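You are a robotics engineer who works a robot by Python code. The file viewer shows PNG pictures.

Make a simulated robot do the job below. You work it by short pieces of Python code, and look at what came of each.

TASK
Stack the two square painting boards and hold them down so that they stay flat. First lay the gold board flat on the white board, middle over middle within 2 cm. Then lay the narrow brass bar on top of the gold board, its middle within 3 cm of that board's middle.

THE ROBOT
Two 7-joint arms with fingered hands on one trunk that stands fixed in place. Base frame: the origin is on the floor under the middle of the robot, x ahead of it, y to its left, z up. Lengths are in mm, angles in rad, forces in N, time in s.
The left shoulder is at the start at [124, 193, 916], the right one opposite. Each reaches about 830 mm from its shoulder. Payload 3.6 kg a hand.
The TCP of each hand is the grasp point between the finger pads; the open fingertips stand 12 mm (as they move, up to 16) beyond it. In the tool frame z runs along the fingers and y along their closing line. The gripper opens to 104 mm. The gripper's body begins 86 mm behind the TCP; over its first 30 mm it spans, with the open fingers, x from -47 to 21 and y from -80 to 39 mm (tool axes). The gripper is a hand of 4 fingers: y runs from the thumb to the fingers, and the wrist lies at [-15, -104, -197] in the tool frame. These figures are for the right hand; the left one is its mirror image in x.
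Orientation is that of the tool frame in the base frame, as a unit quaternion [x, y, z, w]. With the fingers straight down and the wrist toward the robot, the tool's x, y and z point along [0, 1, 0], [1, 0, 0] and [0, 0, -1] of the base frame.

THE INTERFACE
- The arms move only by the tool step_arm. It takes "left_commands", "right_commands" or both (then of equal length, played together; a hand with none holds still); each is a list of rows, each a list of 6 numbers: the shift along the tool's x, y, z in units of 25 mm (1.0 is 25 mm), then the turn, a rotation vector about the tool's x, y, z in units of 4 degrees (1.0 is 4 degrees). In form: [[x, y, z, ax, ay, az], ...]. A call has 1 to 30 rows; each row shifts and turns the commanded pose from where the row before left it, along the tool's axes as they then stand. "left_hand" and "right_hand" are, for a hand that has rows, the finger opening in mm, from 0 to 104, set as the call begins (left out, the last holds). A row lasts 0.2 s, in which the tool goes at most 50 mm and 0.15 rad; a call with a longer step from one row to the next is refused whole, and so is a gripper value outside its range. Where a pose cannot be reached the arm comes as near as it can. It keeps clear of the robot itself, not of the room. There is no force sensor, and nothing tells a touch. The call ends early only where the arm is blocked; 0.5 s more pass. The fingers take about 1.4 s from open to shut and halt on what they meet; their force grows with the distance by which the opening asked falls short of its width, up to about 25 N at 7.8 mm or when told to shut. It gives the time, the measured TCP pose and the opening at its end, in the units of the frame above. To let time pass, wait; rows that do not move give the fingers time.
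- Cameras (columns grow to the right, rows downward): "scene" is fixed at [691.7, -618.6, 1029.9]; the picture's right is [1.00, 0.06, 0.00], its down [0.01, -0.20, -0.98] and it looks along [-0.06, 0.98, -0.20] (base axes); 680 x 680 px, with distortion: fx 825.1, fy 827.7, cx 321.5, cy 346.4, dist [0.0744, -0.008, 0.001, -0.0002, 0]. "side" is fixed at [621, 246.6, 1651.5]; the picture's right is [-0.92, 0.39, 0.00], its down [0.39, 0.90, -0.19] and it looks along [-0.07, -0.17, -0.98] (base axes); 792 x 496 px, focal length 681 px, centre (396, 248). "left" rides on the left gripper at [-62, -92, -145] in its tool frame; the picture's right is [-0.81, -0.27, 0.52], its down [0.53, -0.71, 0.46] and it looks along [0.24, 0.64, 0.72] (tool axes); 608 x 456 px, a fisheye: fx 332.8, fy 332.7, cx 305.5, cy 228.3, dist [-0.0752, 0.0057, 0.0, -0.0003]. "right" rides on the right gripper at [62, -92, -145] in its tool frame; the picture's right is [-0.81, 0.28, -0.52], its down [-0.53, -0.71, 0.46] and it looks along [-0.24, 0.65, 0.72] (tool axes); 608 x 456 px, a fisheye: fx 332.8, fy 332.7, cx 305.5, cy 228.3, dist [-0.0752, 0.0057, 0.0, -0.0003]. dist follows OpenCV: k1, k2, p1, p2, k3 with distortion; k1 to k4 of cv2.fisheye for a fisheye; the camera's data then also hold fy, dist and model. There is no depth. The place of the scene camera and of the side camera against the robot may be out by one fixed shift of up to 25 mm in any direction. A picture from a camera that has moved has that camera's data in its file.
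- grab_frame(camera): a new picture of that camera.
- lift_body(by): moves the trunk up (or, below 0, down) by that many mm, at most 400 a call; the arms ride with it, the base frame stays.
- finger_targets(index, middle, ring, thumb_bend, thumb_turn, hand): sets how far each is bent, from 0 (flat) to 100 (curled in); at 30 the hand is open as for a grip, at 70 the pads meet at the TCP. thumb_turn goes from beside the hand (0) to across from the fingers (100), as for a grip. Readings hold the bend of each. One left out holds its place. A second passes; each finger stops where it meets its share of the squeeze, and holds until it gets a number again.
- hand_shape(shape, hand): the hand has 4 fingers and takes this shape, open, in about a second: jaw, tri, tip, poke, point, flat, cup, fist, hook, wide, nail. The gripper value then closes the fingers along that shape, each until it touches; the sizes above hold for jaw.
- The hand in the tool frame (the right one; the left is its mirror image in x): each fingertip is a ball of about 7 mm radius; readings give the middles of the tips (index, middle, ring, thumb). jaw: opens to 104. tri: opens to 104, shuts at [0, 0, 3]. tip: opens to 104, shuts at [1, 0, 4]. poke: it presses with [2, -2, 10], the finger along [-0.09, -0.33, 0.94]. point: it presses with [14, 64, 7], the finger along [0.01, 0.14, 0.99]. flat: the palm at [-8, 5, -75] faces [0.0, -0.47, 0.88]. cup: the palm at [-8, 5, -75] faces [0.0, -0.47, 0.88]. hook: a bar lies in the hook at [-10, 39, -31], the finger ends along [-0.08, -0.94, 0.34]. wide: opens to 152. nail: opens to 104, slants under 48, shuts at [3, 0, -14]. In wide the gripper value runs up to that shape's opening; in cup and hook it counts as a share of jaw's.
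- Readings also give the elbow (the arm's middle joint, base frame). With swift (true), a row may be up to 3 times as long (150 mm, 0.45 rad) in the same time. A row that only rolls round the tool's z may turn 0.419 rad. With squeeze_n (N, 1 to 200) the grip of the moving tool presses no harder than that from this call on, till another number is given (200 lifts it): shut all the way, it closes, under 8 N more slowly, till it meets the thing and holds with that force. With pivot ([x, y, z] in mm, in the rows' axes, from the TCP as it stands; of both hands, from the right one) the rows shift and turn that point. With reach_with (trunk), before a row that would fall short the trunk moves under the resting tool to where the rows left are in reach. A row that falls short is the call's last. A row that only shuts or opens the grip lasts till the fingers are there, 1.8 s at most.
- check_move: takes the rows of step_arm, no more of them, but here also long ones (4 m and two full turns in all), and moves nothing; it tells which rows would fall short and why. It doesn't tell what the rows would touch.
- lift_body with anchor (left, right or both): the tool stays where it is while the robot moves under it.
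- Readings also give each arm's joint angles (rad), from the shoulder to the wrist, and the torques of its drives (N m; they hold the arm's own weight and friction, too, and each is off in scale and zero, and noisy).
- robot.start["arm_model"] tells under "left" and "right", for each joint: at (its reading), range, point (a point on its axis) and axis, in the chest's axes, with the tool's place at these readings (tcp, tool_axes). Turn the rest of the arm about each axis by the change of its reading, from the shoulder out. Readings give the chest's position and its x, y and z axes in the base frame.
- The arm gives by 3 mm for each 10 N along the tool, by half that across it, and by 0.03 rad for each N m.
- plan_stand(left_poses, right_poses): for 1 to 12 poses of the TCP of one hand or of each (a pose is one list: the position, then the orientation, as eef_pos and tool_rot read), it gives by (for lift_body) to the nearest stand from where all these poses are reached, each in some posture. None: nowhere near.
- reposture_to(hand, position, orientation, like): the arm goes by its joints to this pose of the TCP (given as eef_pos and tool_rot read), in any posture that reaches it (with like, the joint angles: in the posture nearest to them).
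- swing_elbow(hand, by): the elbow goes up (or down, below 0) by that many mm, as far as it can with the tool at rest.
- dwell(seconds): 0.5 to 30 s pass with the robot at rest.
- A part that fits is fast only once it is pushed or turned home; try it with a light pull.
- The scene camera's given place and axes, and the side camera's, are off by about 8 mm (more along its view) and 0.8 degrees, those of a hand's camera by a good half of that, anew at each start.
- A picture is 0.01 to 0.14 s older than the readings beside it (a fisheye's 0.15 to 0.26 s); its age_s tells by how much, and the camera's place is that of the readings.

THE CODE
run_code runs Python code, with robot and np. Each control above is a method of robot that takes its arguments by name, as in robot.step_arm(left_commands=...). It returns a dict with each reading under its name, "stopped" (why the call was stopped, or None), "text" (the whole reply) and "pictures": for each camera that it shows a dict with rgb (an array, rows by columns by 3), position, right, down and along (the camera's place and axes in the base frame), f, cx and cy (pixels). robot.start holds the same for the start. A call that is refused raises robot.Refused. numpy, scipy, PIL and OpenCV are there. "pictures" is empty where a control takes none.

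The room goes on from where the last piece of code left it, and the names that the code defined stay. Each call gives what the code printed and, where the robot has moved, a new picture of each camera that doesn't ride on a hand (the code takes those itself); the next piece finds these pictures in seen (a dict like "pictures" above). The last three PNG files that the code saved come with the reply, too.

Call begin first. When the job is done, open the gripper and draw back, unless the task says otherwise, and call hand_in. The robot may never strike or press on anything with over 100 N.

Request:
begin()

```text
The code runs in /workdir/runs/start0.
t: 0.0
left_eef_pos: [411.0, 341.4, 1029.1]
left_tool_rot: [0.707, 0.707, 0.0, 0.0]
left_grip_width: 103.4
left_shape: jaw
left_bend: [30.0, 30.0, 30.0, 30.0, 97.0]
left_fingertips: [[-6.0, 57.3, 3.1], [11.5, 58.9, 4.5], [28.0, 60.1, 0.0], [-0.3, -59.3, 2.0]]
left_joint angles: [0.96, 1.932, 0.648, 1.906, 1.946, -1.641, 0.536]
left_joint torques: [3.9, 10.14, 5.94, -3.2, -0.32, 0.66, -0.01]
left_elbow: [117.5, 478.4, 1046.8]
right_eef_pos: [534.8, -52.9, 998.7]
right_tool_rot: [0.707, 0.707, 0.001, 0.0]
right_grip_width: 103.3
right_shape: jaw
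right_bend: [30.0, 30.0, 30.0, 30.0, 97.0]
right_fingertips: [[6.5, 57.9, 3.7], [-11.1, 59.0, 4.3], [-28.2, 59.2, 0.5], [-0.4, -58.8, 1.3]]
right_joint angles: [2.702, 0.459, -1.108, 1.731, -1.756, 1.943, -1.958]
right_joint torques: [10.35, -0.15, 3.99, -2.54, -0.59, -0.21, 0.04]
right_elbow: [386.3, -304.5, 1040.9]
trunk travel left (down, up): [-150.0, 386.0]
chest position: [109.7, 0.1, 929.3]
chest axes: [[0.7391, 0.0003, -0.6736], [-0.0004, 1.0, 0.0], [0.6736, 0.0003, 0.7391]]
at 0 s; pictures: scene, side
```

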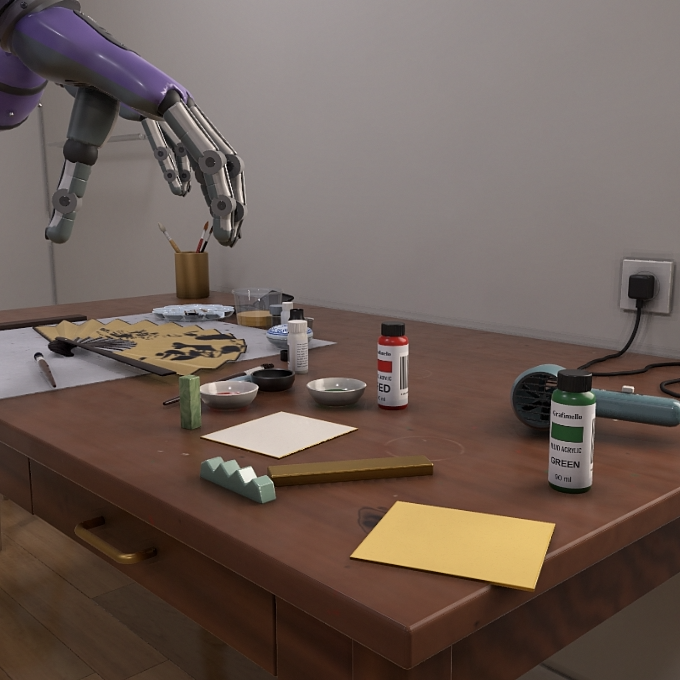

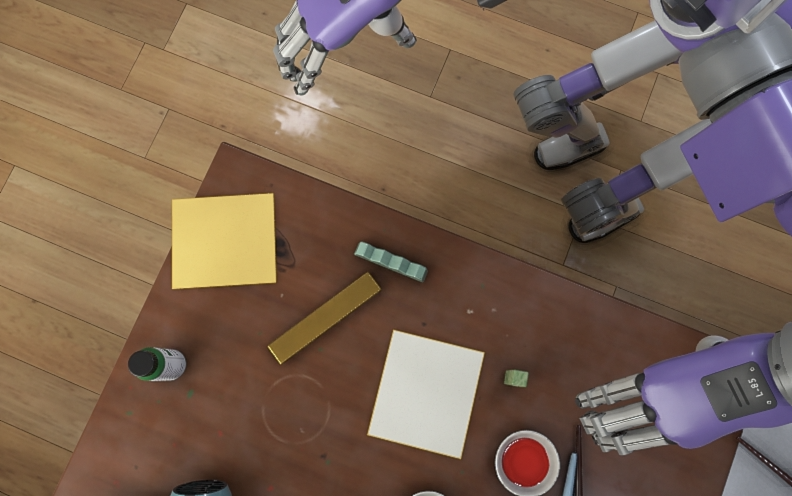

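```python
import numpy as np, cv2, json
from PIL import Image
print(robot.start.keys())
for k,v in robot.start['pictures'].items():
    print(k,{a:(b if a!='rgb' else b.shape) for a,b in v.items()})
print(robot.start['arm_model'])
print(robot.start['text'])
rl=robot.grab_frame(camera='left'); rr=robot.grab_frame(camera='right')
print(rl.keys())
for r in (rl,rr):
    for k,v in r['pictures'].items():
        print(k,{a:(b if a!='rgb' else b.shape) for a,b in v.items()})
        Image.fromarray(v['rgb']).save(k+'.png')
```

```text
dict_keys(['stopped', 'text', 't', 'left_eef_pos', 'left_tool_rot', 'left_grip_width', 'left_shape', 'left_bend', 'left_fingertips', 'left_joint angles', 'left_joint torques', 'left_elbow', 'right_eef_pos', 'right_tool_rot', 'right_grip_width', 'right_shape', 'right_bend', 'right_fingertips', 'right_joint angles', 'right_joint torques', 'right_elbow', 'trunk travel left (down, up)', 'chest position', 'chest axes', 'pictures', 'arm_model'])
scene {'position': array([ 691.7, -618.6, 1029.9]), 'right': array([0.9982, 0.0595, 0.    ]), 'down': array([ 0.0118, -0.1981, -0.9801]), 'along': array([-0.0583,  0.9784, -0.1984]), 'f': 825.1, 'cx': 321.5, 'cy': 346.4, 'fy': 827.7, 'dist': array([ 0.0744, -0.008 ,  0.001 , -0.0002,  0.    ]), 'model': 'radial', 'age_s': 0.108, 'rgb': (680, 680, 3)}
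right {'position': array([ 443.9,   10.3, 1143. ]), 'right': array([ 0.2756, -0.8102,  0.5174]), 'down': array([-0.7135, -0.533 , -0.4547]), 'along': array([ 0.6441, -0.2438, -0.725 ]), 'f': 332.8, 'cx': 305.5, 'cy': 228.3, 'fy': 332.7, 'dist': array([-0.0752,  0.0057,  0.    , -0.0003]), 'model': 'fisheye', 'age_s': 0.228, 'rgb': (456, 608, 3)}
left {'position': array([ 320.5,  278.1, 1174.1]), 'right': array([-0.2735, -0.8113, -0.5167]), 'down': array([-0.7141,  0.5312, -0.4559]), 'along': array([ 0.6444,  0.2443, -0.7246]), 'f': 332.8, 'cx': 305.5, 'cy': 228.3, 'fy': 332.7, 'dist': array([-0.0752,  0.0057,  0.    , -0.0003]), 'model': 'fisheye', 'age_s': 0.217, 'rgb': (456, 608, 3)}
side {'position': array([ 621. ,  246.6, 1651.5]), 'right': array([-0.9195,  0.393 ,  0.    ]), 'down': array([ 0.3861,  0.9034, -0.1863]), 'along': array([-0.0732, -0.1713, -0.9825]), 'f': 681.4, 'cx': 396.0, 'cy': 248.0, 'age_s': 0.066, 'rgb': (496, 792, 3)}
{'left': {'at': [0.95976, 1.9326, 0.64822, 1.90538, 1.94587, -1.64043, 0.53564], 'range': [[-1.15192, 2.96706], [-0.40143, 2.56563], [-2.56563, 2.56563], [0.03491, 2.51327], [-2.86234, 2.86234], [-2.00713, 2.00713], [-3.00197, 3.00197]], 'point': [[20.0, 124.6, 0.0], [20.0, 192.6, 0.0], [-7.1, 280.1, 19.0], [-70.6, 478.2, 91.9], [-70.3, 455.0, 185.7], [-52.6, 355.3, 353.3], [1.4, 355.3, 343.2]], 'axis': [[0.0, -1.0, 0.0], [0.5737, 0.0, 0.819], [0.29, -0.9352, -0.2031], [0.957, 0.2822, 0.0668], [-0.0904, 0.509, -0.856], [-0.0943, -0.8601, -0.5014], [-0.9827, -0.0002, 0.185]], 'slides': [False, False, False, False, False, False, False], 'tcp': [157.4, 340.3, 277.9], 'tool_axes': [[-0.0002, 1.0, -0.0002], [0.7392, 0.0003, 0.6735], [0.6735, 0.0, -0.7392]]}, 'right': {'at': [2.70107, 0.4592, -1.10846, 1.73154, -1.75493, 1.9429, -1.95774],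 'range': [[-1.15192, 2.96706], [-0.40143, 2.56563], [-2.56563, 2.56563], [0.03491, 2.51327], [-2.86234, 2.86234], [-2.00713, 2.00713], [-3.00197, 3.00197]], 'point': [[20.0, -124.6, 0.0], [20.0, -192.6, 0.0], [55.8, -234.1, 75.9], [132.5, -307.5, 269.0], [115.4, -237.0, 332.9], [58.2, -68.0, 413.6], [112.2, -68.0, 403.5]], 'axis': [[0.0, -1.0, 0.0], [0.9045, 0.0, -0.4265], [0.3823, -0.4433, 0.8108], [-0.8939, -0.3998, 0.2029], [-0.2924, 0.8629, 0.4123], [-0.1704, 0.3772, -0.9103], [0.9829, -0.0003, -0.1841]], 'slides': [False, False, False, False, False, False, False], 'tcp': [268.3, -53.1, 338.3], 'tool_axes': [[0.0002, 1.0, -0.0002], [0.7386, 0.0, 0.6742], [0.6742, -0.0003, -0.7386]]}}
t: 0.0
left_eef_pos: [411.0, 341.4, 1029.1]
left_tool_rot: [0.707, 0.707, 0.0, 0.0]
left_grip_width: 103.4
left_shape: jaw
left_bend: [30.0, 30.0, 30.0, 30.0, 97.0]
left_fingertips: [[-6.0, 57.3, 3.1], [11.5, 58.9, 4.5], [28.0, 60.1, 0.0], [-0.3, -59.3, 2.0]]
left_joint angles: [0.96, 1.932, 0.648, 1.906, 1.946, -1.641, 0.536]
left_joint torques: [3.9, 10.14, 5.94, -3.2, -0.32, 0.66, -0.01]
left_elbow: [117.5, 478.4, 1046.8]
right_eef_pos: [534.8, -52.9, 998.7]
right_tool_rot: [0.707, 0.707, 0.001, 0.0]
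right_grip_width: 103.3
right_shape: jaw
right_bend: [30.0, 30.0, 30.0, 30.0, 97.0]
right_fingertips: [[6.5, 57.9, 3.7], [-11.1, 59.0, 4.3], [-28.2, 59.2, 0.5], [-0.4, -58.8, 1.3]]
right_joint angles: [2.702, 0.459, -1.108, 1.731, -1.756, 1.943, -1.958]
right_joint torques: [10.35, -0.15, 3.99, -2.54, -0.59, -0.21, 0.04]
right_elbow: [386.3, -304.5, 1040.9]
trunk travel left (down, up): [-150.0, 386.0]
chest position: [109.7, 0.1, 929.3]
chest axes: [[0.7391, 0.0003, -0.6736], [-0.0004, 1.0, 0.0], [0.6736, 0.0003, 0.7391]]
dict_keys(['stopped', 'text', 'taken', 'pictures'])
left {'position': array([ 320.5,  278.1, 1174.1]), 'right': array([-0.2735, -0.8113, -0.5167]), 'down': array([-0.7141,  0.5312, -0.4559]), 'along': array([ 0.6444,  0.2443, -0.7246]), 'f': 332.8, 'cx': 305.5, 'cy': 228.3, 'fy': 332.7, 'dist': array([-0.0752,  0.0057,  0.    , -0.0003]), 'model': 'fisheye', 'age_s': 0.217, 'rgb': (456, 608, 3)}
right {'position': array([ 443.9,   10.3, 1143. ]), 'right': array([ 0.2756, -0.8102,  0.5174]), 'down': array([-0.7135, -0.533 , -0.4547]), 'along': array([ 0.6441, -0.2438, -0.725 ]), 'f': 332.8, 'cx': 305.5, 'cy': 228.3, 'fy': 332.7, 'dist': array([-0.0752,  0.0057,  0.    , -0.0003]), 'model': 'fisheye', 'age_s': 0.228, 'rgb': (456, 608, 3)}
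at 0 s; pictures: left.png, right.png
```

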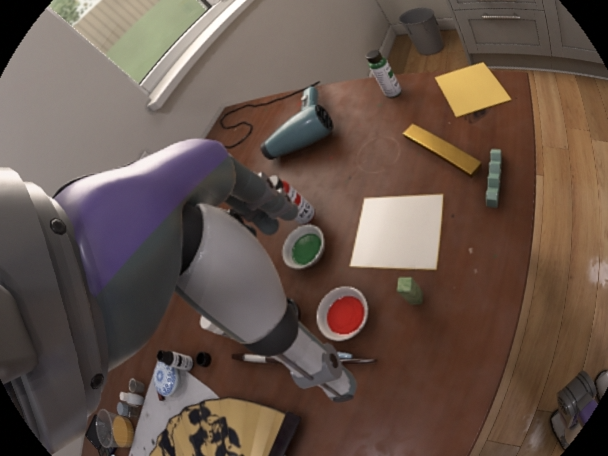

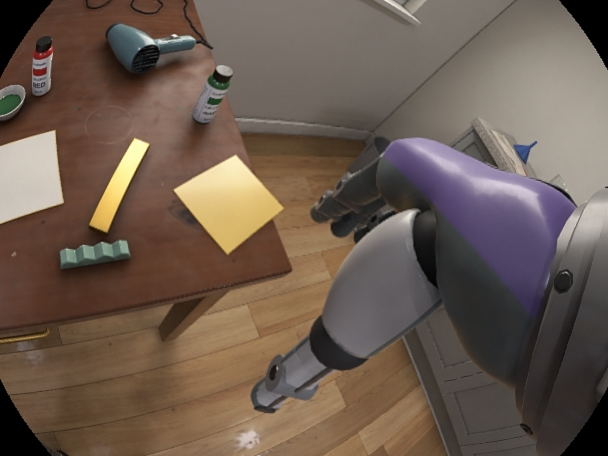

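```python
from scipy.spatial.transform import Rotation as R
from scipy.optimize import least_squares
P0={k:dict(v) for k,v in robot.start['pictures'].items()}
P0['left']=rl['pictures']['left']; P0['right']=rr['pictures']['right']
def K(c): return np.array([[c['f'],0,c['cx']],[0,c.get('fy',c['f']),c['cy']],[0,0,1.]])
def Rc(c): return np.array([c['right'],c['down'],c['along']]).T
def ray(c,uv):
    p=np.array(uv,float).reshape(-1,1,2)
    m=c.get('model')
    if m=='fisheye': n=cv2.fisheye.undistortPoints(p,K(c),np.array(c['dist'],float)[:4])
    elif m=='radial': n=cv2.undistortPoints(p,K(c),np.array(c['dist'],float))
    else: n=cv2.undistortPoints(p,K(c),None)
    n=n.reshape(-1,2); d=np.c_[n,np.ones(len(n))]@Rc(c).T
    d/=np.linalg.norm(d,axis=1)[:,None]
    return d if np.ndim(uv)>1 else d[0]
def proj(c,X):
    X=np.array(X,float); one=X.ndim==1
    Xc=(X.reshape(-1,3)-c['position'])@Rc(c)
    m=c.get('model')
    if m=='fisheye':
        r=np.hypot(Xc[:,0],Xc[:,1]); th=np.arctan2(r,Xc[:,2]); k=c['dist']
        td=th*(1+k[0]*th**2+k[1]*th**4+k[2]*th**6+k[3]*th**8)
        s=td/np.maximum(r,1e-9)
        uv=np.c_[c['f']*Xc[:,0]*s+c['cx'],c['fy']*Xc[:,1]*s+c['cy']]
    else:
        uv=cv2.projectPoints(Xc.reshape(-1,1,3),np.zeros(3),np.zeros(3),K(c),np.array(c['dist'],float) if m=='radial' else None)[0].reshape(-1,2)
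    return uv[0] if one else uv
def onz(c,uv,z):
    d=ray(c,uv); o=np.array(c['position'])
    if d.ndim==1: return o+d*(z-o[2])/d[2]
    return o+d*((z-o[2])/d[:,2])[:,None]
def tri(obs):
    A=np.zeros((3,3));b=np.zeros(3)
    for c,uv in obs:
        d=ray(c,uv);M=np.eye(3)-np.outer(d,d);A+=M;b+=M@c['position']
    X=np.linalg.solve(A,b)
    return X,[np.round(proj(c,X)-uv,1) for c,uv in obs]
def zoom(c,box,s=4,name='z.png',pts=None,grid=10):
    im=c['rgb'] if isinstance(c,dict) else c
    x0,y0,x1,y1=[int(v) for v in box]
    x0=max(x0,0);y0=max(y0,0);x1=min(x1,im.shape[1]);y1=min(y1,im.shape[0])
    z=cv2.resize(np.ascontiguousarray(im[y0:y1,x0:x1]),None,fx=s,fy=s,interpolation=cv2.INTER_CUBIC)
    if grid:
        for x in range((x0//grid+1)*grid,x1,grid):
            X=int((x-x0+.5)*s); cv2.line(z,(X,0),(X,6),(255,255,0),1)
            if x%(grid*2)==0: cv2.putText(z,str(x),(X-12,18),0,0.38,(255,255,0),1)
        for y in range((y0//grid+1)*grid,y1,grid):
            Y=int((y-y0+.5)*s); cv2.line(z,(0,Y),(6,Y),(255,255,0),1)
            if y%(grid*2)==0: cv2.putText(z,str(y),(8,Y+4),0,0.38,(255,255,0),1)
    if pts is not None:
        for p in np.array(pts).reshape(-1,2):
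            cv2.drawMarker(z,(int(round((p[0]-x0+.5)*s-.5)),int(round((p[1]-y0+.5)*s-.5))),(255,0,255),cv2.MARKER_CROSS,9,1)
    if name: Image.fromarray(z).save(name)
    return z
zoom(P0['scene'],(180,390,580,620),3,'a.png')
zoom(P0['side'],(150,130,510,480),3,'b.png')
zoom(P0['right'],(0,110,310,300),4,'c.png')
```

```text
at 0 s; pictures: a.png, b.png, c.png
```

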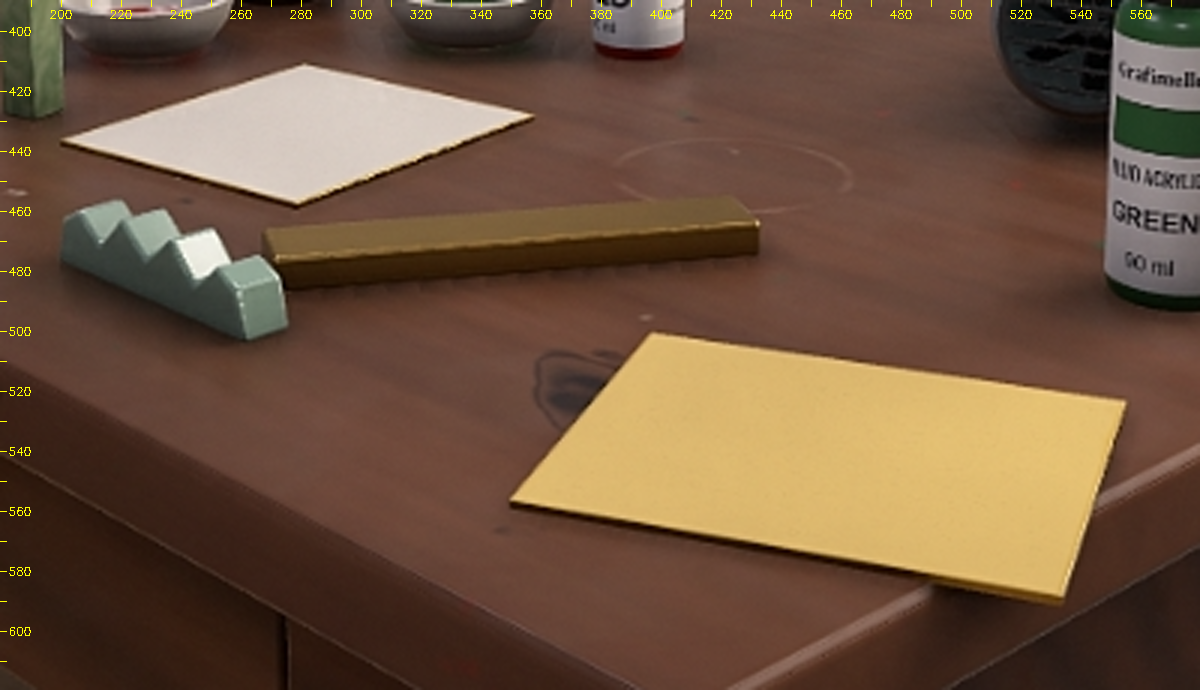

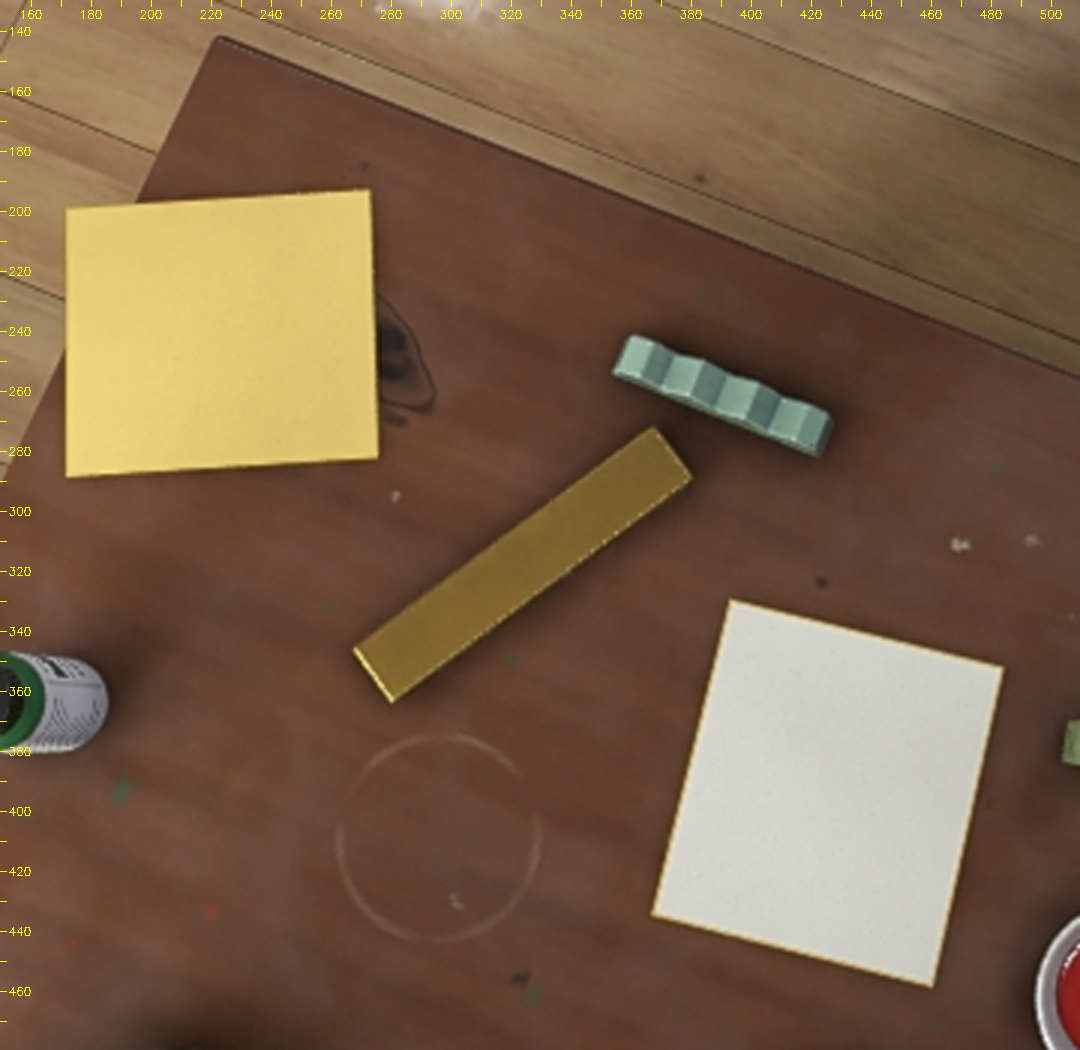

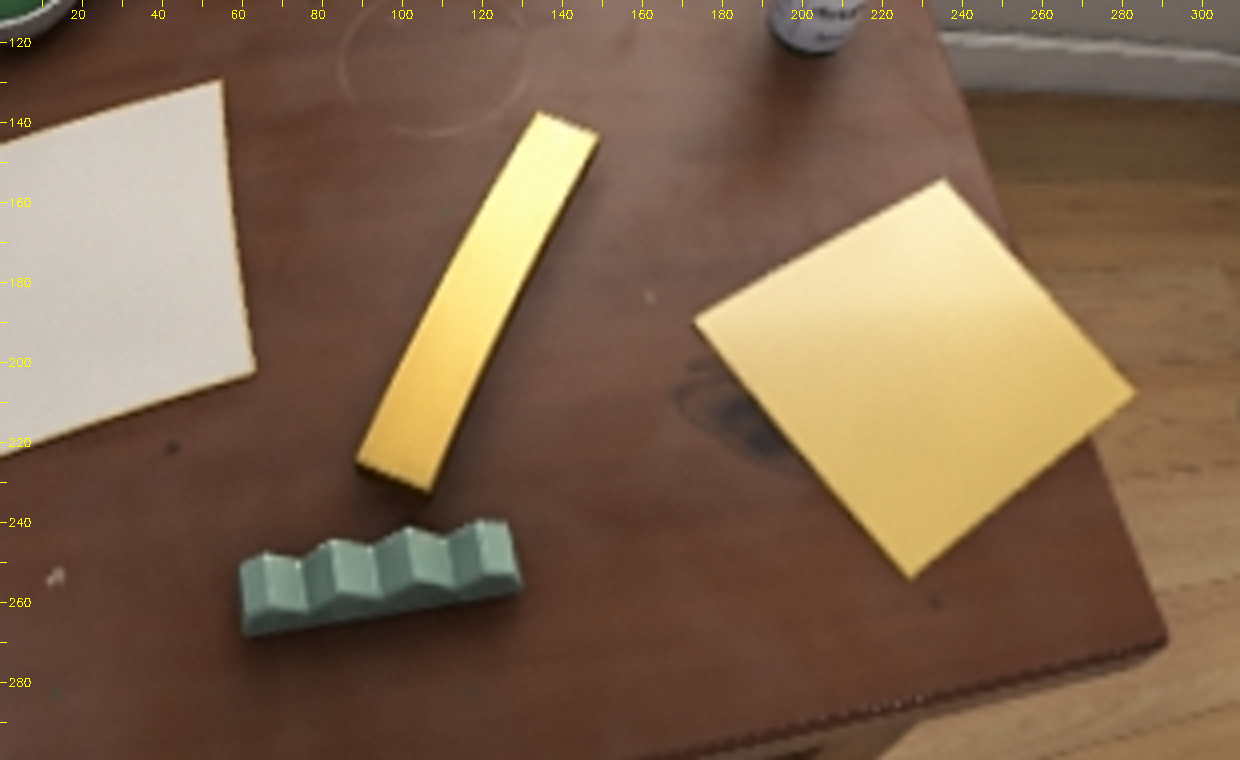

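```python
zoom(P0['left'],(330,50,550,290),5,'a.png')
def zc(box,s,p): return (box[0]+(p[0]+.5)/s-.5, box[1]+(p[1]+.5)/s-.5)
sc=lambda *p: zc((180,390),3,p); sd=lambda *p: zc((150,130),3,p); rt=lambda *p: zc((0,110),4,p)
F={
 'gA':{'scene':sc(1064,597),'side':sd(66,208),'right':rt(1139,393)},  # overhang
 'gB':{'scene':sc(510,501),'side':sd(371,189),'right':rt(911,580)},
 'gC':{'scene':sc(652,332),'side':sd(379,458),'right':rt(693,320)},
 'gD':{'scene':sc(1128,401),'side':sd(66,477),'right':rt(945,177)},
 'wA':{'scene':sc(297,205),'side':sd(730,599),'right':rt(257,373)},
 'wB':{'scene':sc(61,142),'side':sd(1005,666)},
 'wC':{'scene':sc(305,64),'side':sd(934,989)},
 'wD':{'scene':sc(536,116),'side':sd(651,915),'right':rt(222,79)},
 'bA':{'scene':sc(276,258),'side':sd(654,427),'right':rt(432,490)},
 'bB':{'scene':sc(264,230),'side':sd(694,478),'right':rt(356,459)},
 'bC':{'scene':sc(734,198),'side':sd(392,703),'right':rt(538,111)},
 'bD':{'scene':sc(759,222),'side':sd(353,650),'right':rt(601,134)},
 'spot':{'scene':sc(646,317),'side':sd(396,496),'right':rt(650,296)},
 'spot2':{'scene':sc(186,201),'side':sd(822,582),'right':rt(173,447)},
 'spot3':{'scene':sc(502,530),'side':sd(364,165),'right':rt(936,602)},
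}
for k,o in F.items():
    X,e=tri([(P0[c],uv) for c,uv in o.items()]);print(k,X.round(1),e)
```

```text
gA [805.7 -83.  754.2] [array([-0.4, -0. ]), array([3.7, 5.3]), array([5.2, 0.9])]
gB [676.8 -38.2 752.1] [array([-2.1, -0.6]), array([2.9, 5.3]), array([5.9, 1.1])]
gC [716.8  77.5 752.2] [array([-0.6, -1.8]), array([3.7, 4.6]), array([5.3, 1.6])]
gD [845.8  32.2 754.2] [array([ 0.8, -1.7]), array([4.5, 4.9]), array([4.8, 1.5])]
wA [598.1 195.  750.1] [array([-0.6, -3.3]), array([3.6, 4.2]), array([5.1, 2.7])]
wB [501.7 262.2 746.3] [array([-0.7, -0.1]), array([-0.5,  0.4])]
wC [583.7 373.9 745.8] [array([ 1.2, -0. ]), array([ 1. , -0.6])]
wD [680.1 304.7 750.6] [array([ 0.5, -3.6]), array([4.7, 3.6]), array([4. , 2.7])]
bA [600.3 113.2 760.2] [array([-1. , -2.6]), array([3. , 4.5]), array([5.4, 2.3])]
bB [592.9 141.  759.7] [array([-1.2, -3. ]), array([3.1, 4.5]), array([5.5, 2.5])]
bC [748.2 179.7 760.5] [array([ 0.6, -2.9]), array([4.4, 4.1]), array([4.5, 2.3])]
bD [755.  152.3 761.8] [array([ 1.1, -2.8]), array([4.6, 4.1]), array([4.5, 2.2])]
spot [716.   96.1 750. ] [array([-0.2, -2.3]), array([4. , 4.7]), array([5.3, 2. ])]
spot2 [558.  203.9 748.2] [array([-0.6, -3.6]), array([3.5, 4.2]), array([5.1, 2.9])]
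spot3 [675.5 -50.1 750.3] [array([-1.6, -0.8]), array([3.1, 5.5]), array([6.2, 1.3])]
at 0 s; pictures: a.png
```

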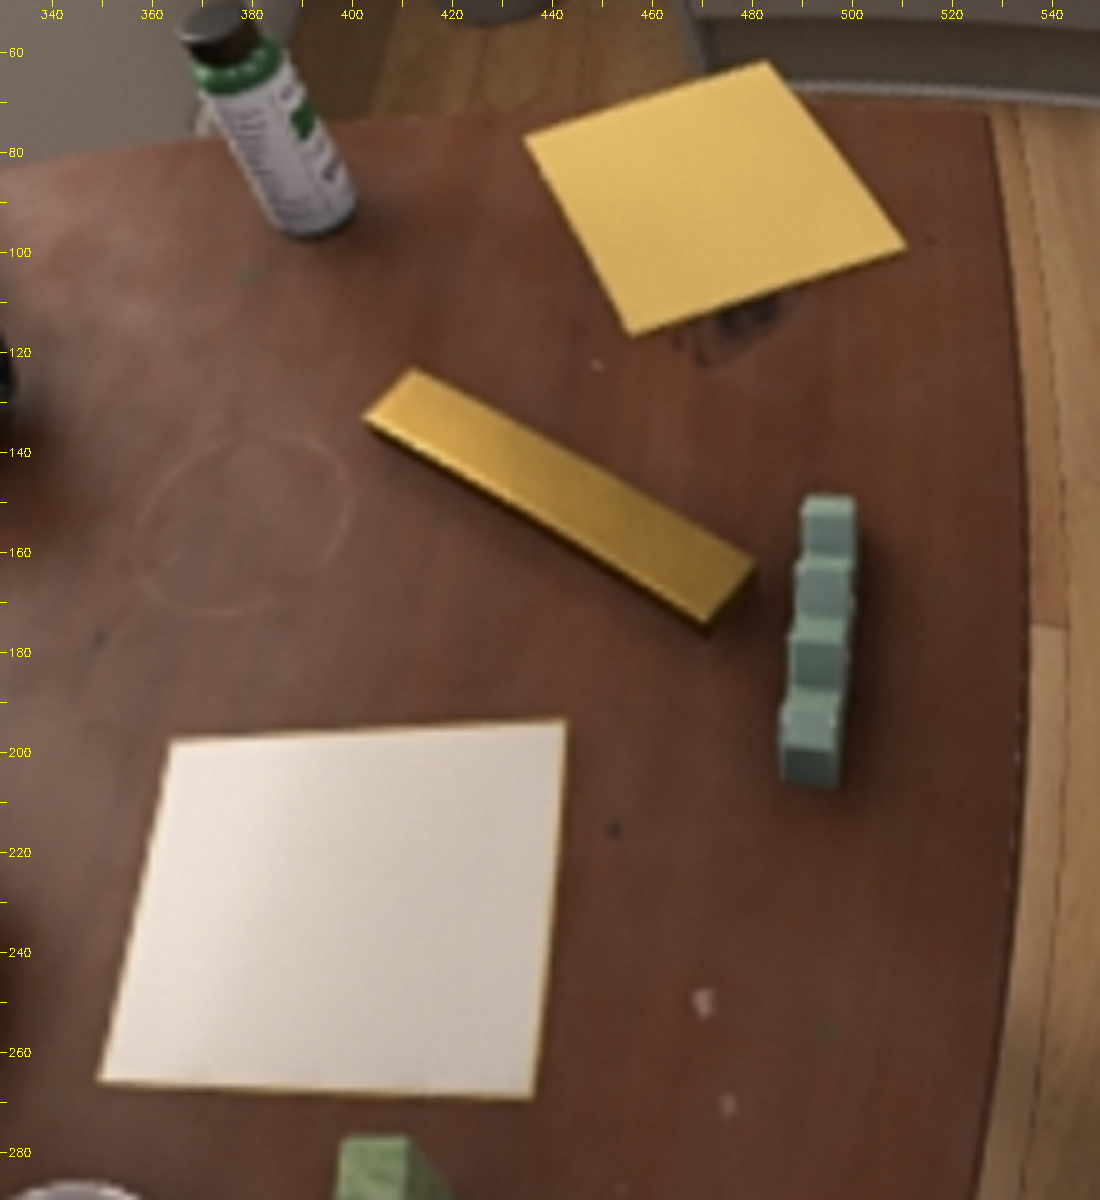

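```python
lf=lambda *p: zc((330,50),5,p)
L={'gA':lf(767,60),'gB':lf(907,247),'gC':lf(631,338),'gD':lf(524,137),'wA':lf(567,719),'wB':lf(535,1101),'wC':lf(96,1081),'wD':lf(170,740),
'bA':lf(757,563),'bB':lf(707,624),'bC':lf(362,417),'bD':lf(413,367),'spot':lf(597,364),'spot2':lf(614,829),'spot3':lf(930,240)}
for k,v in L.items(): F[k]['left']=v
F['spot4']={'left':lf(703,1002),'side':sd(960,545),'right':rt(56,577),'scene':sc(16,192)}
def adj(c,p):
    c=dict(c); M=Rc(c); 
    c['position']=c['position']+M@p[:3]
    M=M@R.from_rotvec(p[3:6]).as_matrix()
    c['right'],c['down'],c['along']=M.T
    return c
names=list(F); cams=['scene','side','left','right']
X0=np.array([tri([(P0[c],uv) for c,uv in F[k].items()])[0] for k in names])
def res(x):
    cp=x[:24].reshape(4,6); sh=x[24:27]; X=x[27:].reshape(-1,3); r=[]
    for i,c in enumerate(cams):
        cc=adj(P0[c],cp[i]); 
        if i<2: cc['position']=cc['position']+sh
        for j,k in enumerate(names):
            if c in F[k]: r+=list((proj(cc,X[j])-F[k][c])/0.5)
        s=1 if i<2 else .55
        r+=list(cp[i,:3]/(5*s))+list(cp[i,3:]/(np.radians(.5)*s))
    r+=list(sh/10)
    tz=[X[names.index(k)][2] for k in names if k.startswith('spot')]
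    r+=list((tz-np.mean(tz))/0.5)
    tz=[X[names.index(k)][2] for k in names if k[0]=='w']
    r+=list((tz-np.mean(tz))/0.3)
    return np.array(r)
s=least_squares(res,np.r_[np.zeros(27),X0.ravel()])
print(s.cost); cp=s.x[:24].reshape(4,6); sh=s.x[24:27]; print(cp.round(4),sh)
XX=dict(zip(names,s.x[27:].reshape(-1,3)))
for k in XX: print(k,XX[k].round(1))
C0={c:adj(P0[c],cp[i]) for i,c in enumerate(cams)}
for c in cams[:2]: C0[c]['position']=C0[c]['position']+sh
zt=np.mean([XX[k][2] for k in names if k.startswith('spot')])
print('zt',zt)
for n,uv in dict(corner=sd(217,36),e1=sd(136,201),e2=sd(64,350),e3=(55,494),f1=sd(1078,378),f2=(730,340),green=sd(70,703),seal=(516,378),rest1=sd(622,352),rest2=sd(826,433),dish=(527,462)).items():
    print(n,onz(C0['side'],uv,zt).round(1))
```

```text
18.163395790881566
[[ 1.3910e-01 -4.2331e+00 -2.3427e+00  1.1000e-02  1.2000e-03  8.3000e-03]
 [ 1.7022e+00  2.4064e+00  5.5842e+00 -3.7000e-03  1.0000e-03 -1.0400e-02]
 [-1.3294e+00  1.4814e+00 -2.0310e+00  1.0000e-03  1.4000e-03  8.7000e-03]
 [ 1.2769e+00 -3.1230e-01  2.6017e+00  1.9000e-03  4.3000e-03 -6.6000e-03]] [-3.27656123  1.76371359 -5.28321021]
gA [802.7 -76.9 756.5]
gB [674.4 -33.  756.3]
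gC [713.7  81.7 756.3]
gD [842.2  37.4 756.6]
wA [595.8 196.6 756. ]
wB [498.5 268.2 755.9]
wC [579.5 378.1 756.1]
wD [676.7 305.8 756. ]
bA [598.  116.1 765.5]
bB [590.7 143.4 765.1]
bC [744.7 183.  764.7]
bD [751.3 155.8 765.8]
spot [712.8  99.7 754.3]
spot2 [556.1 205.2 754.3]
spot3 [673.  -44.8 754.3]
spot4 [494.5 213.2 754.3]
zt 754.3054019970834
corner [ 713.4 -127.4  754.3]
e1 [773.1 -68.6 754.3]
e2 [825.  -16.8 754.3]
e3 [1059.8  223.4  754.3]
f1 [417.3 165.9 754.3]
f2 [199.  376.3 754.3]
green [872.9 129.3 754.3]
seal [474.4 314.  754.3]
rest1 [598.3  78.2 754.3]
rest2 [529.3 145.9 754.3]
dish [504.3 413.3 754.3]
at 0 s; pictures: none, as the robot has not moved
```

```python
S=robot.start
def upd(r):
    global S
    if 'right_eef_pos' in r: S=r
    if r.get('stopped'): print('STOPPED',r['stopped'])
    return r
def grab(c): return robot.grab_frame(camera=c)['pictures'][c]
def show(h='right'):
    print(h,'t',S['t'],S[h+'_eef_pos'],S[h+'_tool_rot'],'w',S[h+'_grip_width'],S[h+'_shape'],S[h+'_bend'],'\n  tips',S[h+'_fingertips'],'\n  q',S[h+'_joint angles'],'tau',S[h+'_joint torques'],'elbow',S[h+'_elbow'])
upd(robot.hand_shape(shape='wide',hand='right')); show()
ims=[]
for w in (152,136,121):
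    upd(robot.step_arm(right_commands=[[0]*6]*3,right_hand=w)); show()
    ims.append(zoom(grab('scene'),(10,100,290,280),3,None))
Image.fromarray(np.vstack(ims)).save('a.png')
print(S['text'])
```

```text
right t 0.9 [534.8, -53.1, 998.7] [0.707, 0.707, 0.001, 0.0] w 149.7 wide [15.0, 18.0, 16.0, 0.0, 100.0] 
  tips [[6.6, 82.0, -13.4], [-11.4, 80.4, -11.1], [-28.1, 78.2, -12.8], [0.1, -83.4, -14.1]] 
  q [2.702, 0.459, -1.108, 1.731, -1.756, 1.943, -1.958] tau [10.37, 0.27, 3.82, -2.2, -0.67, -0.12, 0.07] elbow [385.8, -307.5, 1037.8]
right t 1.6 [534.8, -52.9, 998.7] [0.707, 0.707, 0.001, 0.0] w 151.4 wide [14.0, 16.0, 13.0, 0.0, 100.0] 
  tips [[6.2, 82.4, -13.7], [-11.3, 83.2, -12.2], [-28.0, 83.1, -16.9], [-1.0, -83.6, -15.6]] 
  q [2.702, 0.459, -1.108, 1.731, -1.756, 1.943, -1.958] tau [10.39, -0.48, 4.19, -2.16, -0.67, -0.22, 0.12] elbow [386.8, -306.7, 1038.4]
right t 3.4 [534.8, -52.9, 998.7] [0.707, 0.707, 0.001, 0.0] w 136.1 wide [20.0, 21.0, 19.0, 0.0, 100.0] 
  tips [[5.1, 74.3, -7.0], [-10.8, 75.1, -6.8], [-28.1, 76.1, -9.3], [0.2, -76.0, -7.5]] 
  q [2.702, 0.459, -1.108, 1.731, -1.756, 1.943, -1.958] tau [10.17, -0.38, 3.96, -1.92, -0.57, -0.15, 0.04] elbow [386.8, -306.7, 1038.4]
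right t 5.0 [534.8, -52.8, 998.7] [0.707, 0.707, 0.001, 0.0] w 119.1 wide [26.0, 25.0, 24.0, 3.0, 98.0] 
  tips [[5.3, 67.2, -1.2], [-11.7, 67.8, 0.7], [-27.6, 68.6, -4.7], [0.8, -68.5, -2.4]] 
  q [2.702, 0.459, -1.108, 1.731, -1.756, 1.943, -1.958] tau [10.52, -0.02, 3.89, -1.83, -0.57, -0.11, -0.03] elbow [386.8, -306.7, 1038.4]
t: 5.0
left_eef_pos: [411.2, 341.2, 1029.1]
left_tool_rot: [0.707, 0.707, 0.0, 0.0]
left_grip_width: 103.4
left_shape: jaw
left_bend: [30.0, 30.0, 30.0, 30.0, 97.0]
left_fingertips: [[-6.0, 57.3, 3.1], [11.5, 58.9, 4.5], [28.0, 60.1, 0.0], [-0.3, -59.3, 2.0]]
left_joint angles: [0.96, 1.932, 0.648, 1.906, 1.946, -1.641, 0.536]
left_joint torques: [3.82, 9.88, 5.71, -3.27, -0.35, 0.64, -0.02]
left_elbow: [117.9, 480.6, 1042.6]
right_eef_pos: [534.8, -52.8, 998.7]
right_tool_rot: [0.707, 0.707, 0.001, 0.0]
right_grip_width: 119.1
right_shape: wide
right_bend: [26.0, 25.0, 24.0, 3.0, 98.0]
right_fingertips: [[5.3, 67.2, -1.2], [-11.7, 67.8, 0.7], [-27.6, 68.6, -4.7], [0.8, -68.5, -2.4]]
right_joint angles: [2.702, 0.459, -1.108, 1.731, -1.756, 1.943, -1.958]
right_joint torques: [10.52, -0.02, 3.89, -1.83, -0.57, -0.11, -0.03]
right_elbow: [386.8, -306.7, 1038.4]
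right joints allow a turn about the tool's z of: [0.524, -0.873]
trunk travel left (down, up): [-150.0, 386.0]
chest position: [109.7, 0.1, 929.3]
chest axes: [[0.7391, 0.0, -0.6736], [0.0, 1.0, 0.0], [0.6736, 0.0, 0.7391]]
at 5 s; pictures: scene, side, a.png
```

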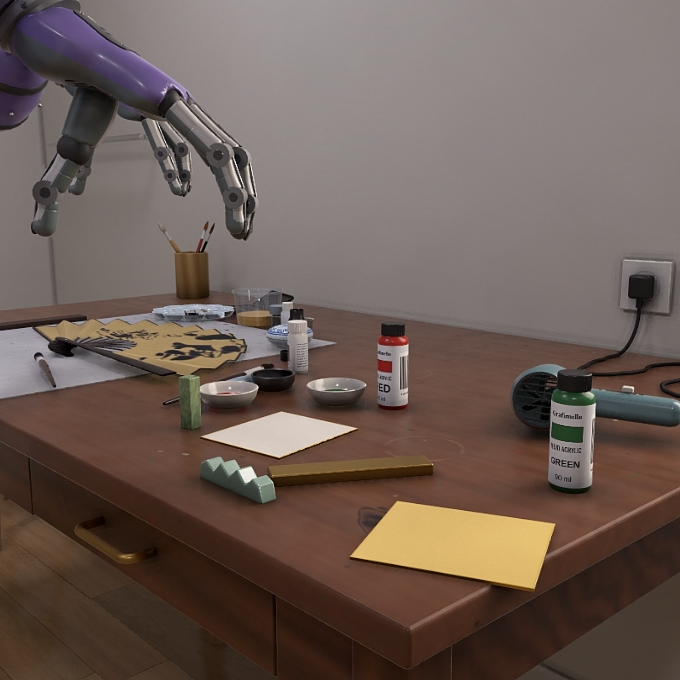

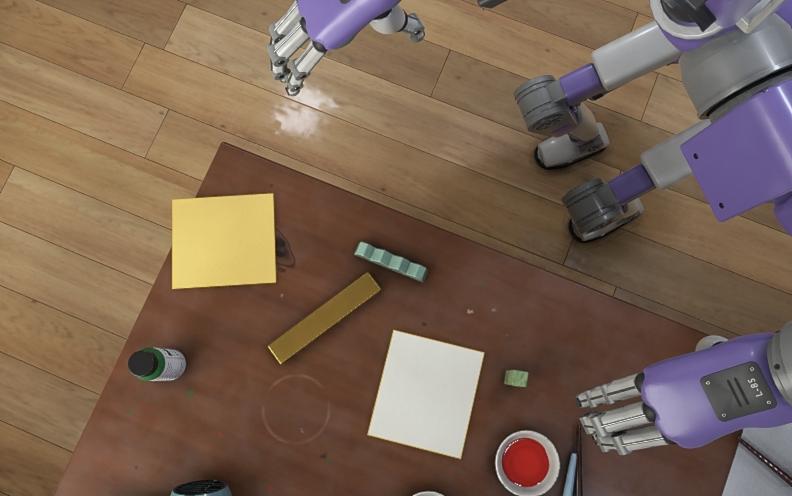

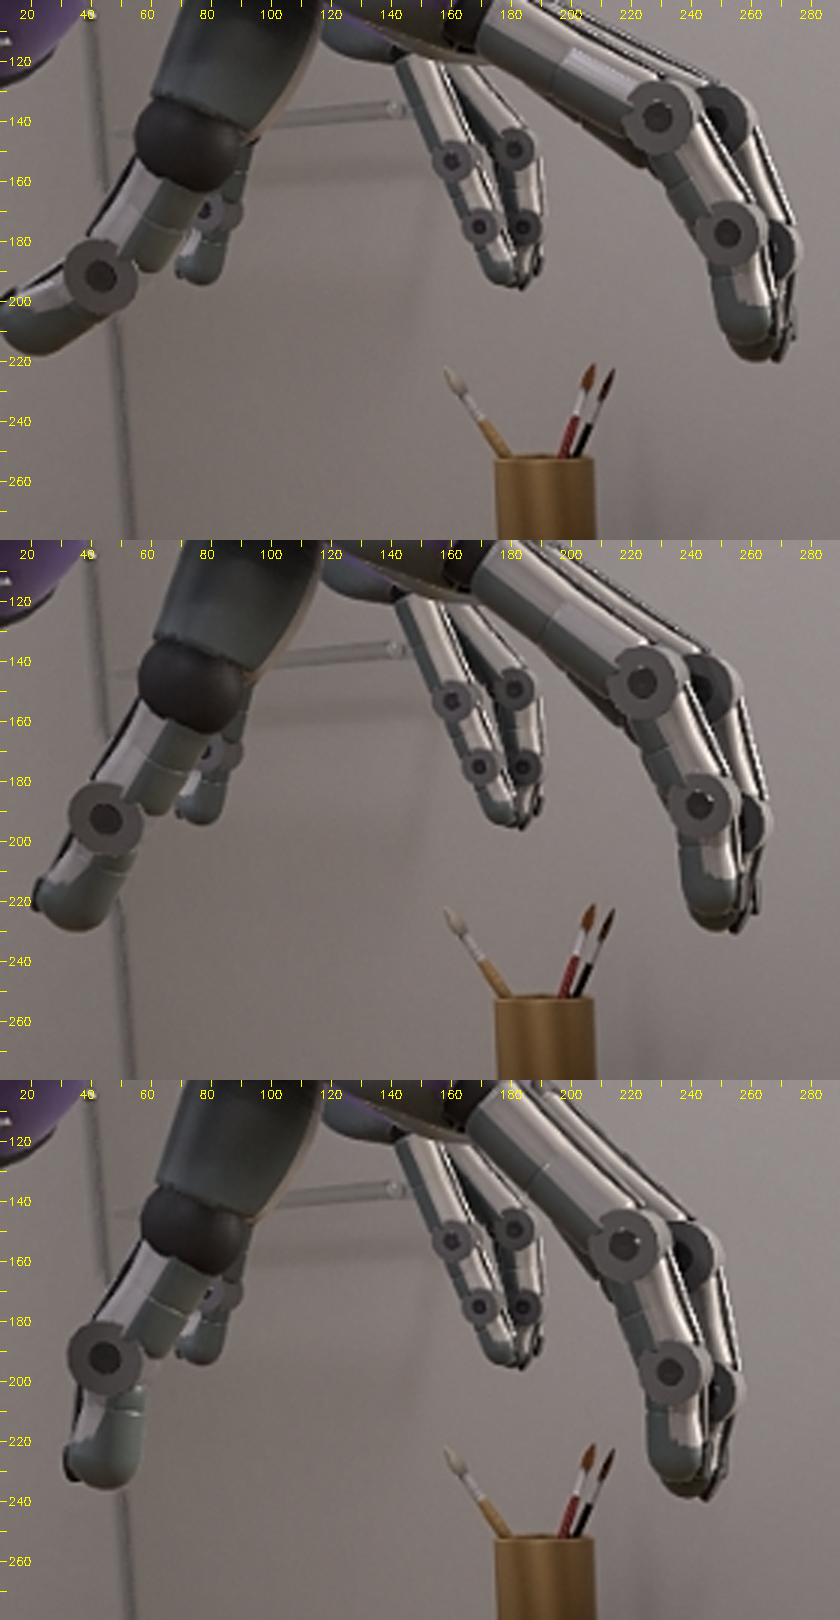

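```python
Rd=R.from_matrix(np.array([[0,1,0],[1,0,0],[0,0,-1.]]).T)
def ori(yaw,pitch=0,roll=0):
    # yaw about base z; pitch about tool x, roll about tool y
    return R.from_euler('z',yaw,degrees=True)*Rd*R.from_euler('x',pitch,degrees=True)*R.from_euler('y',roll,degrees=True)
def meas(h): return np.array(S[h+'_eef_pos'],float),R.from_quat(S[h+'_tool_rot'])
CMD={h:(meas(h)[0],ori(0)) for h in ('left','right')}
def mkrows(p0,R0,wps,step=20,astep=5):
    rows=[];p,Q=np.array(p0,float),R0
    for (p1,R1) in wps:
        p1=np.array(p1,float); rv=(Q.inv()*R1).as_rotvec()
        n=max(1,int(np.ceil(max(np.linalg.norm(p1-p)/step,np.degrees(np.linalg.norm(rv))/astep)-1e-6)))
        pa,Qa=p,Q
        for i in range(1,n+1):
            pn=pa+(p1-pa)*i/n; Qn=Qa*R.from_rotvec(rv*i/n)
            rows.append(list(map(float,np.r_[Q.inv().apply(pn-p)/25,np.degrees((Q.inv()*Qn).as_rotvec())/4])))
            p,Q=pn,Qn
    return rows
def chk(h,wps,step=60,astep=12):
    rows=mkrows(*CMD[h],wps,step,astep)
    r=robot.check_move(**{h+'_commands':rows}); print(len(rows),'rows:',r['text'])
def pl(p,Q): return [float(v) for v in list(p)+list(Q.as_quat())]
chk('right',[((731,0,850),ori(35)),((731,0,765),ori(35)),((713,-52,765),ori(-36))])
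chk('left',[((500,200,950),ori(0)),((723,-88,850),ori(0)),((723,-88,753),ori(0)),((723,-88,850),ori(0)),((580,278,850),ori(-36.4)),((580,278,760),ori(-36.4))])
print(robot.plan_stand(left_poses=[pl((723,-88,753),ori(0)),pl((580,278,760),ori(-36.4))])['text'])
print(robot.plan_stand(right_poses=[pl((713,-76,753),ori(0)),pl((587,287,760),ori(-36.4))])['text'])
```

```text
13 rows: every row is in reach
right fingertips at the last pose, as now bent (base frame): [[771.0, -87.0, 768.0], [762.0, -101.0, 766.0], [752.0, -114.0, 771.0], [658.0, -12.0, 769.0]]
24 rows: left hand would fall short: row 8, 9, 10, 11, 12, 13, 14, 15, 16, 17, 18 (row 8: joint 2 at its end (1 is at the shoulder); short by 47.0 mm and 0.0 rad; another posture of the arm reaches the last pose; with reach_with the robot looks for a place from which the rows are in reach)
left fingertips at the last pose, as now bent (base frame): [[625.0, 238.0, 757.0], [635.0, 251.0, 756.0], [646.0, 264.0, 760.0], [534.0, 312.0, 758.0]]
by: 0.0
by: None
at 5 s; pictures: scene, side
```

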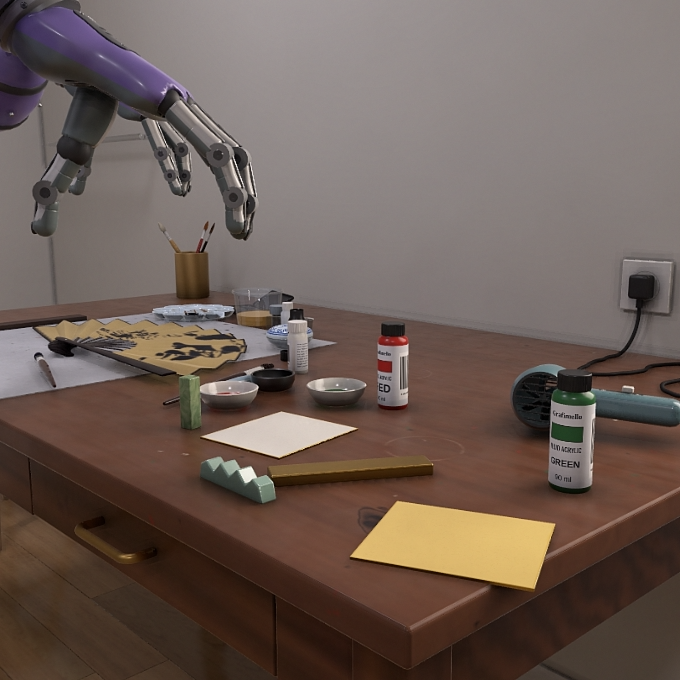

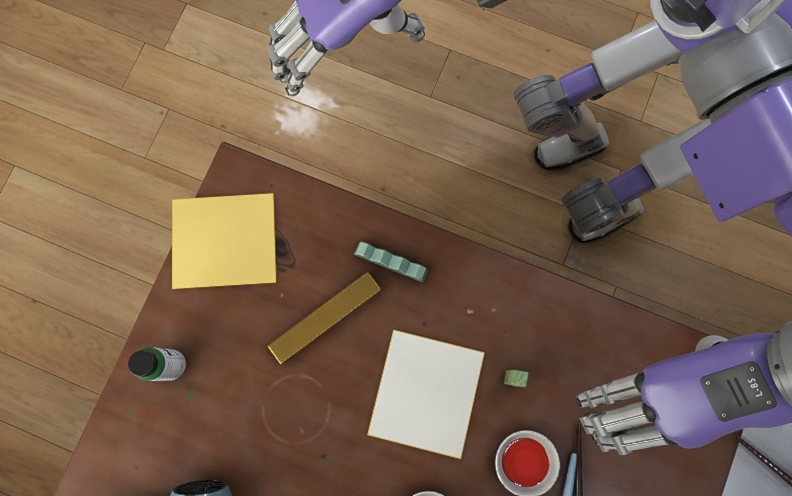

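```python
AM=robot.start['arm_model']
def fk(h,q,full=False):
    m=AM[h]; Rm=np.eye(3); t=np.zeros(3); pts=[];axs=[]
    for i in range(7):
        a=np.array(m['axis'][i]);a=a/np.linalg.norm(a);p=np.array(m['point'][i])
        pts.append(Rm@p+t);axs.append(Rm@a)
        Ri=R.from_rotvec(a*(q[i]-m['at'][i])).as_matrix()
        t=Rm@(p-Ri@p)+t; Rm=Rm@Ri
    Cm=np.array(S['chest axes']).T; cp_=np.array(S['chest position'])
    P=Cm@(Rm@np.array(m['tcp'])+t)+cp_; Q=R.from_matrix(Cm@Rm@np.array(m['tool_axes']).T)
    if full: return P,Q,np.array(pts)@Cm.T+cp_,np.array(axs)@Cm.T
    return P,Q
def ik(h,p,Q,q0,w=1e-3):
    rg=np.array(AM[h]['range']); q0=np.clip(q0,rg[:,0]+.021,rg[:,1]-.021)
    def f(q):
        P,Qq=fk(h,q); return np.r_[(P-p)/100,(Q.inv()*Qq).as_rotvec(),w*(q-q0)]
    s=least_squares(f,q0,bounds=(rg[:,0]+.02,rg[:,1]-.02),max_nfev=60)
    return s.x,np.linalg.norm(s.fun[:6])
for h in ('left','right'): print(fk(h,S[h+'_joint angles'])[0],S[h+'_eef_pos'])
rng=np.random.default_rng(0)
def sols(h,p,Q,n=25):
    rg=np.array(AM[h]['range']);out=[]
    for i in range(n):
        q,e=ik(h,np.array(p),Q,rng.uniform(rg[:,0],rg[:,1]))
        if e<.01: out.append(q)
    out.sort(key=lambda q:-np.min(np.minimum(q-rg[:,0],rg[:,1]-q)))
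    for q in out[:10]: print(q.round(2),'margin',np.min(np.minimum(q-rg[:,0],rg[:,1]-q)).round(2),'elbow',fk(h,q,True)[2][3].round())
print('left pick');sols('left',(723,-88,753),ori(0))
print('left place');sols('left',(580,278,760),ori(-36.4))
```

```text
[ 413.07447906  340.37813431 1028.41941357] [411.2, 341.2, 1029.1]
[536.01233368 -53.03172179 999.24827134] [534.8, -52.8, 998.7]
left pick
[ 2.35 -0.05 -1.51  0.93 -2.12  1.29 -2.1 ] margin 0.36 elbow [435. 149. 930.]
[ 2.26 -0.06 -1.32  0.93  0.84 -1.37  0.98] margin 0.34 elbow [434. 146. 906.]
[ 2.22 -0.07 -1.23  0.93 -2.38  1.4  -2.2 ] margin 0.33 elbow [433. 143. 896.]
[ 2.58 -0.09 -1.99  0.93  1.47 -1.05  1.13] margin 0.31 elbow [425. 139. 987.]
[ 2.11 -0.12 -1.    0.93  0.54 -1.48  0.85] margin 0.28 elbow [428. 130. 871.]
[ 2.02 -0.19 -0.78  0.93  0.31 -1.53  0.73] margin 0.21 elbow [420. 113. 850.]
[ 2.08 -0.15 -0.93  0.93 -2.68  1.5  -2.33] margin 0.18 elbow [426. 124. 863.]
left place
[ 1.76  1.15 -0.74  1.82  1.49 -1.29 -0.08] margin 0.69 elbow [259. 470. 859.]
[ 1.94  1.21 -0.98  1.82  1.55 -1.19 -0.07] margin 0.69 elbow [254. 476. 883.]
[ 0.13  2.13  0.42  1.82  2.16 -0.59 -0.3 ] margin 0.43 elbow [ 247.  450. 1045.]
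[ 0.16  2.18  0.35  1.82  2.24 -0.55 -0.35] margin 0.39 elbow [ 249.  443. 1057.]
[ 0.2   2.24  0.26  1.82 -0.77  0.49  2.69] margin 0.31 elbow [ 252.  432. 1073.]
[ 0.22  2.32  0.18  1.82 -0.59  0.44  2.55] margin 0.25 elbow [ 256.  419. 1089.]
[ 2.75  1.24 -1.98  1.82  1.77 -0.91 -0.1 ] margin 0.22 elbow [245. 479. 960.]
[0.25 2.5  0.   1.82 0.01 0.39 2.07] margin 0.06 elbow [ 269.  378. 1123.]
[ 1.46  0.74 -0.1   1.82 -2.    1.75  2.94] margin 0.06 elbow [299. 402. 760.]
[ 1.46  0.49  0.12  1.82 -2.24  1.99  2.79] margin 0.02 elbow [327. 342. 729.]
at 5 s; pictures: none, as the robot has not moved
```

```python
LOG=[]
def mv(h,wps,step=20,astep=4,grip=None,hold=0,**kw):
    rows=mkrows(*CMD[h],wps,step,astep)+[[0.]*6]*hold
    r=None
    for i in range(0,len(rows),30):
        a={h+'_commands':rows[i:i+30]}
        if grip is not None and i==0: a[h+'_hand']=grip
        r=upd(robot.step_arm(**a,**kw))
        if r.get('stopped'):
            print(r['text']); CMD[h]=meas(h); return r
    CMD[h]=(np.array(wps[-1][0],float),wps[-1][1])
    return r
def err(h):
    p,Q=meas(h); return (p-CMD[h][0]).round(1),np.degrees((CMD[h][1].inv()*Q).as_rotvec()).round(2)
def tips(h):
    p,Q=meas(h); return p+Q.apply(np.array(S[h+'_fingertips']))
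def snap(*cs):
    d={c:grab(c) for c in cs}; d['S']={k:v for k,v in S.items() if k!='pictures'}; LOG.append(d); return d
upd(robot.hand_shape(shape='jaw',hand='right'))
mv('right',[((640,-40,920),ori(15))],grip=55,hold=2); show(); print(err('right'))
d1=snap('scene','side','right')
mv('right',[((731,0,820),ori(35))],hold=2); show(); print(err('right'),tips('right').round(1))
d2=snap('scene','side','right')
Image.fromarray(np.hstack([d1['right']['rgb'],d2['right']['rgb']])).save('a.png')
print(S['text'][-400:])
```

```text
right t 8.0 [640.2, -41.4, 920.6] [0.608, 0.794, -0.002, 0.001] w 54.4 jaw [49.0, 49.0, 49.0, 49.0, 100.0] 
  tips [[5.9, 32.8, 3.7], [-10.2, 34.9, 3.9], [-26.7, 34.8, -0.1], [-0.4, -35.5, 3.7]] 
  q [2.498, 0.442, -1.182, 1.508, -1.892, 1.593, -2.391] tau [12.3, 0.49, 4.58, 0.1, -0.56, -0.53, 0.11] elbow [410.2, -305.4, 980.8]
(array([ 0.2, -1.4,  0.6]), array([ 0.11, -0.23, -0.11]))
right t 10.1 [732.7, -2.0, 821.1] [0.463, 0.886, 0.001, 0.002] w 54.6 jaw [49.0, 49.0, 49.0, 49.0, 100.0] 
  tips [[5.9, 32.8, 3.7], [-11.1, 34.1, 4.2], [-26.7, 34.8, -0.1], [-0.4, -35.5, 3.7]] 
  q [2.33, 0.234, -1.206, 1.005, -1.845, 1.25, -3.005] tau [14.8, 0.06, 4.55, 2.57, -0.21, -0.6, 0.17] elbow [433.8, -240.9, 930.8]
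(array([ 1.7, -2. ,  1.1]), array([-0.21, -0.15,  0.18])) [[756.3  21.6 817.5]
 [767.1   8.4 817.1]
 [776.5  -4.  821.4]
 [703.8 -22.6 817.3]]
, 3.7]]
right_joint angles: [2.33, 0.234, -1.206, 1.005, -1.845, 1.25, -3.005]
right_joint torques: [14.8, 0.06, 4.55, 2.57, -0.21, -0.6, 0.17]
right_elbow: [433.8, -240.9, 930.8]
right joints allow a turn about the tool's z of: [1.396, 0.0]
trunk travel left (down, up): [-150.0, 386.0]
chest position: [109.7, 0.1, 929.3]
chest axes: [[0.7391, 0.0, -0.6736], [0.0, 1.0, 0.0], [0.6736, 0.0, 0.7391]]
at 10 s; pictures: scene, side, a.png
```

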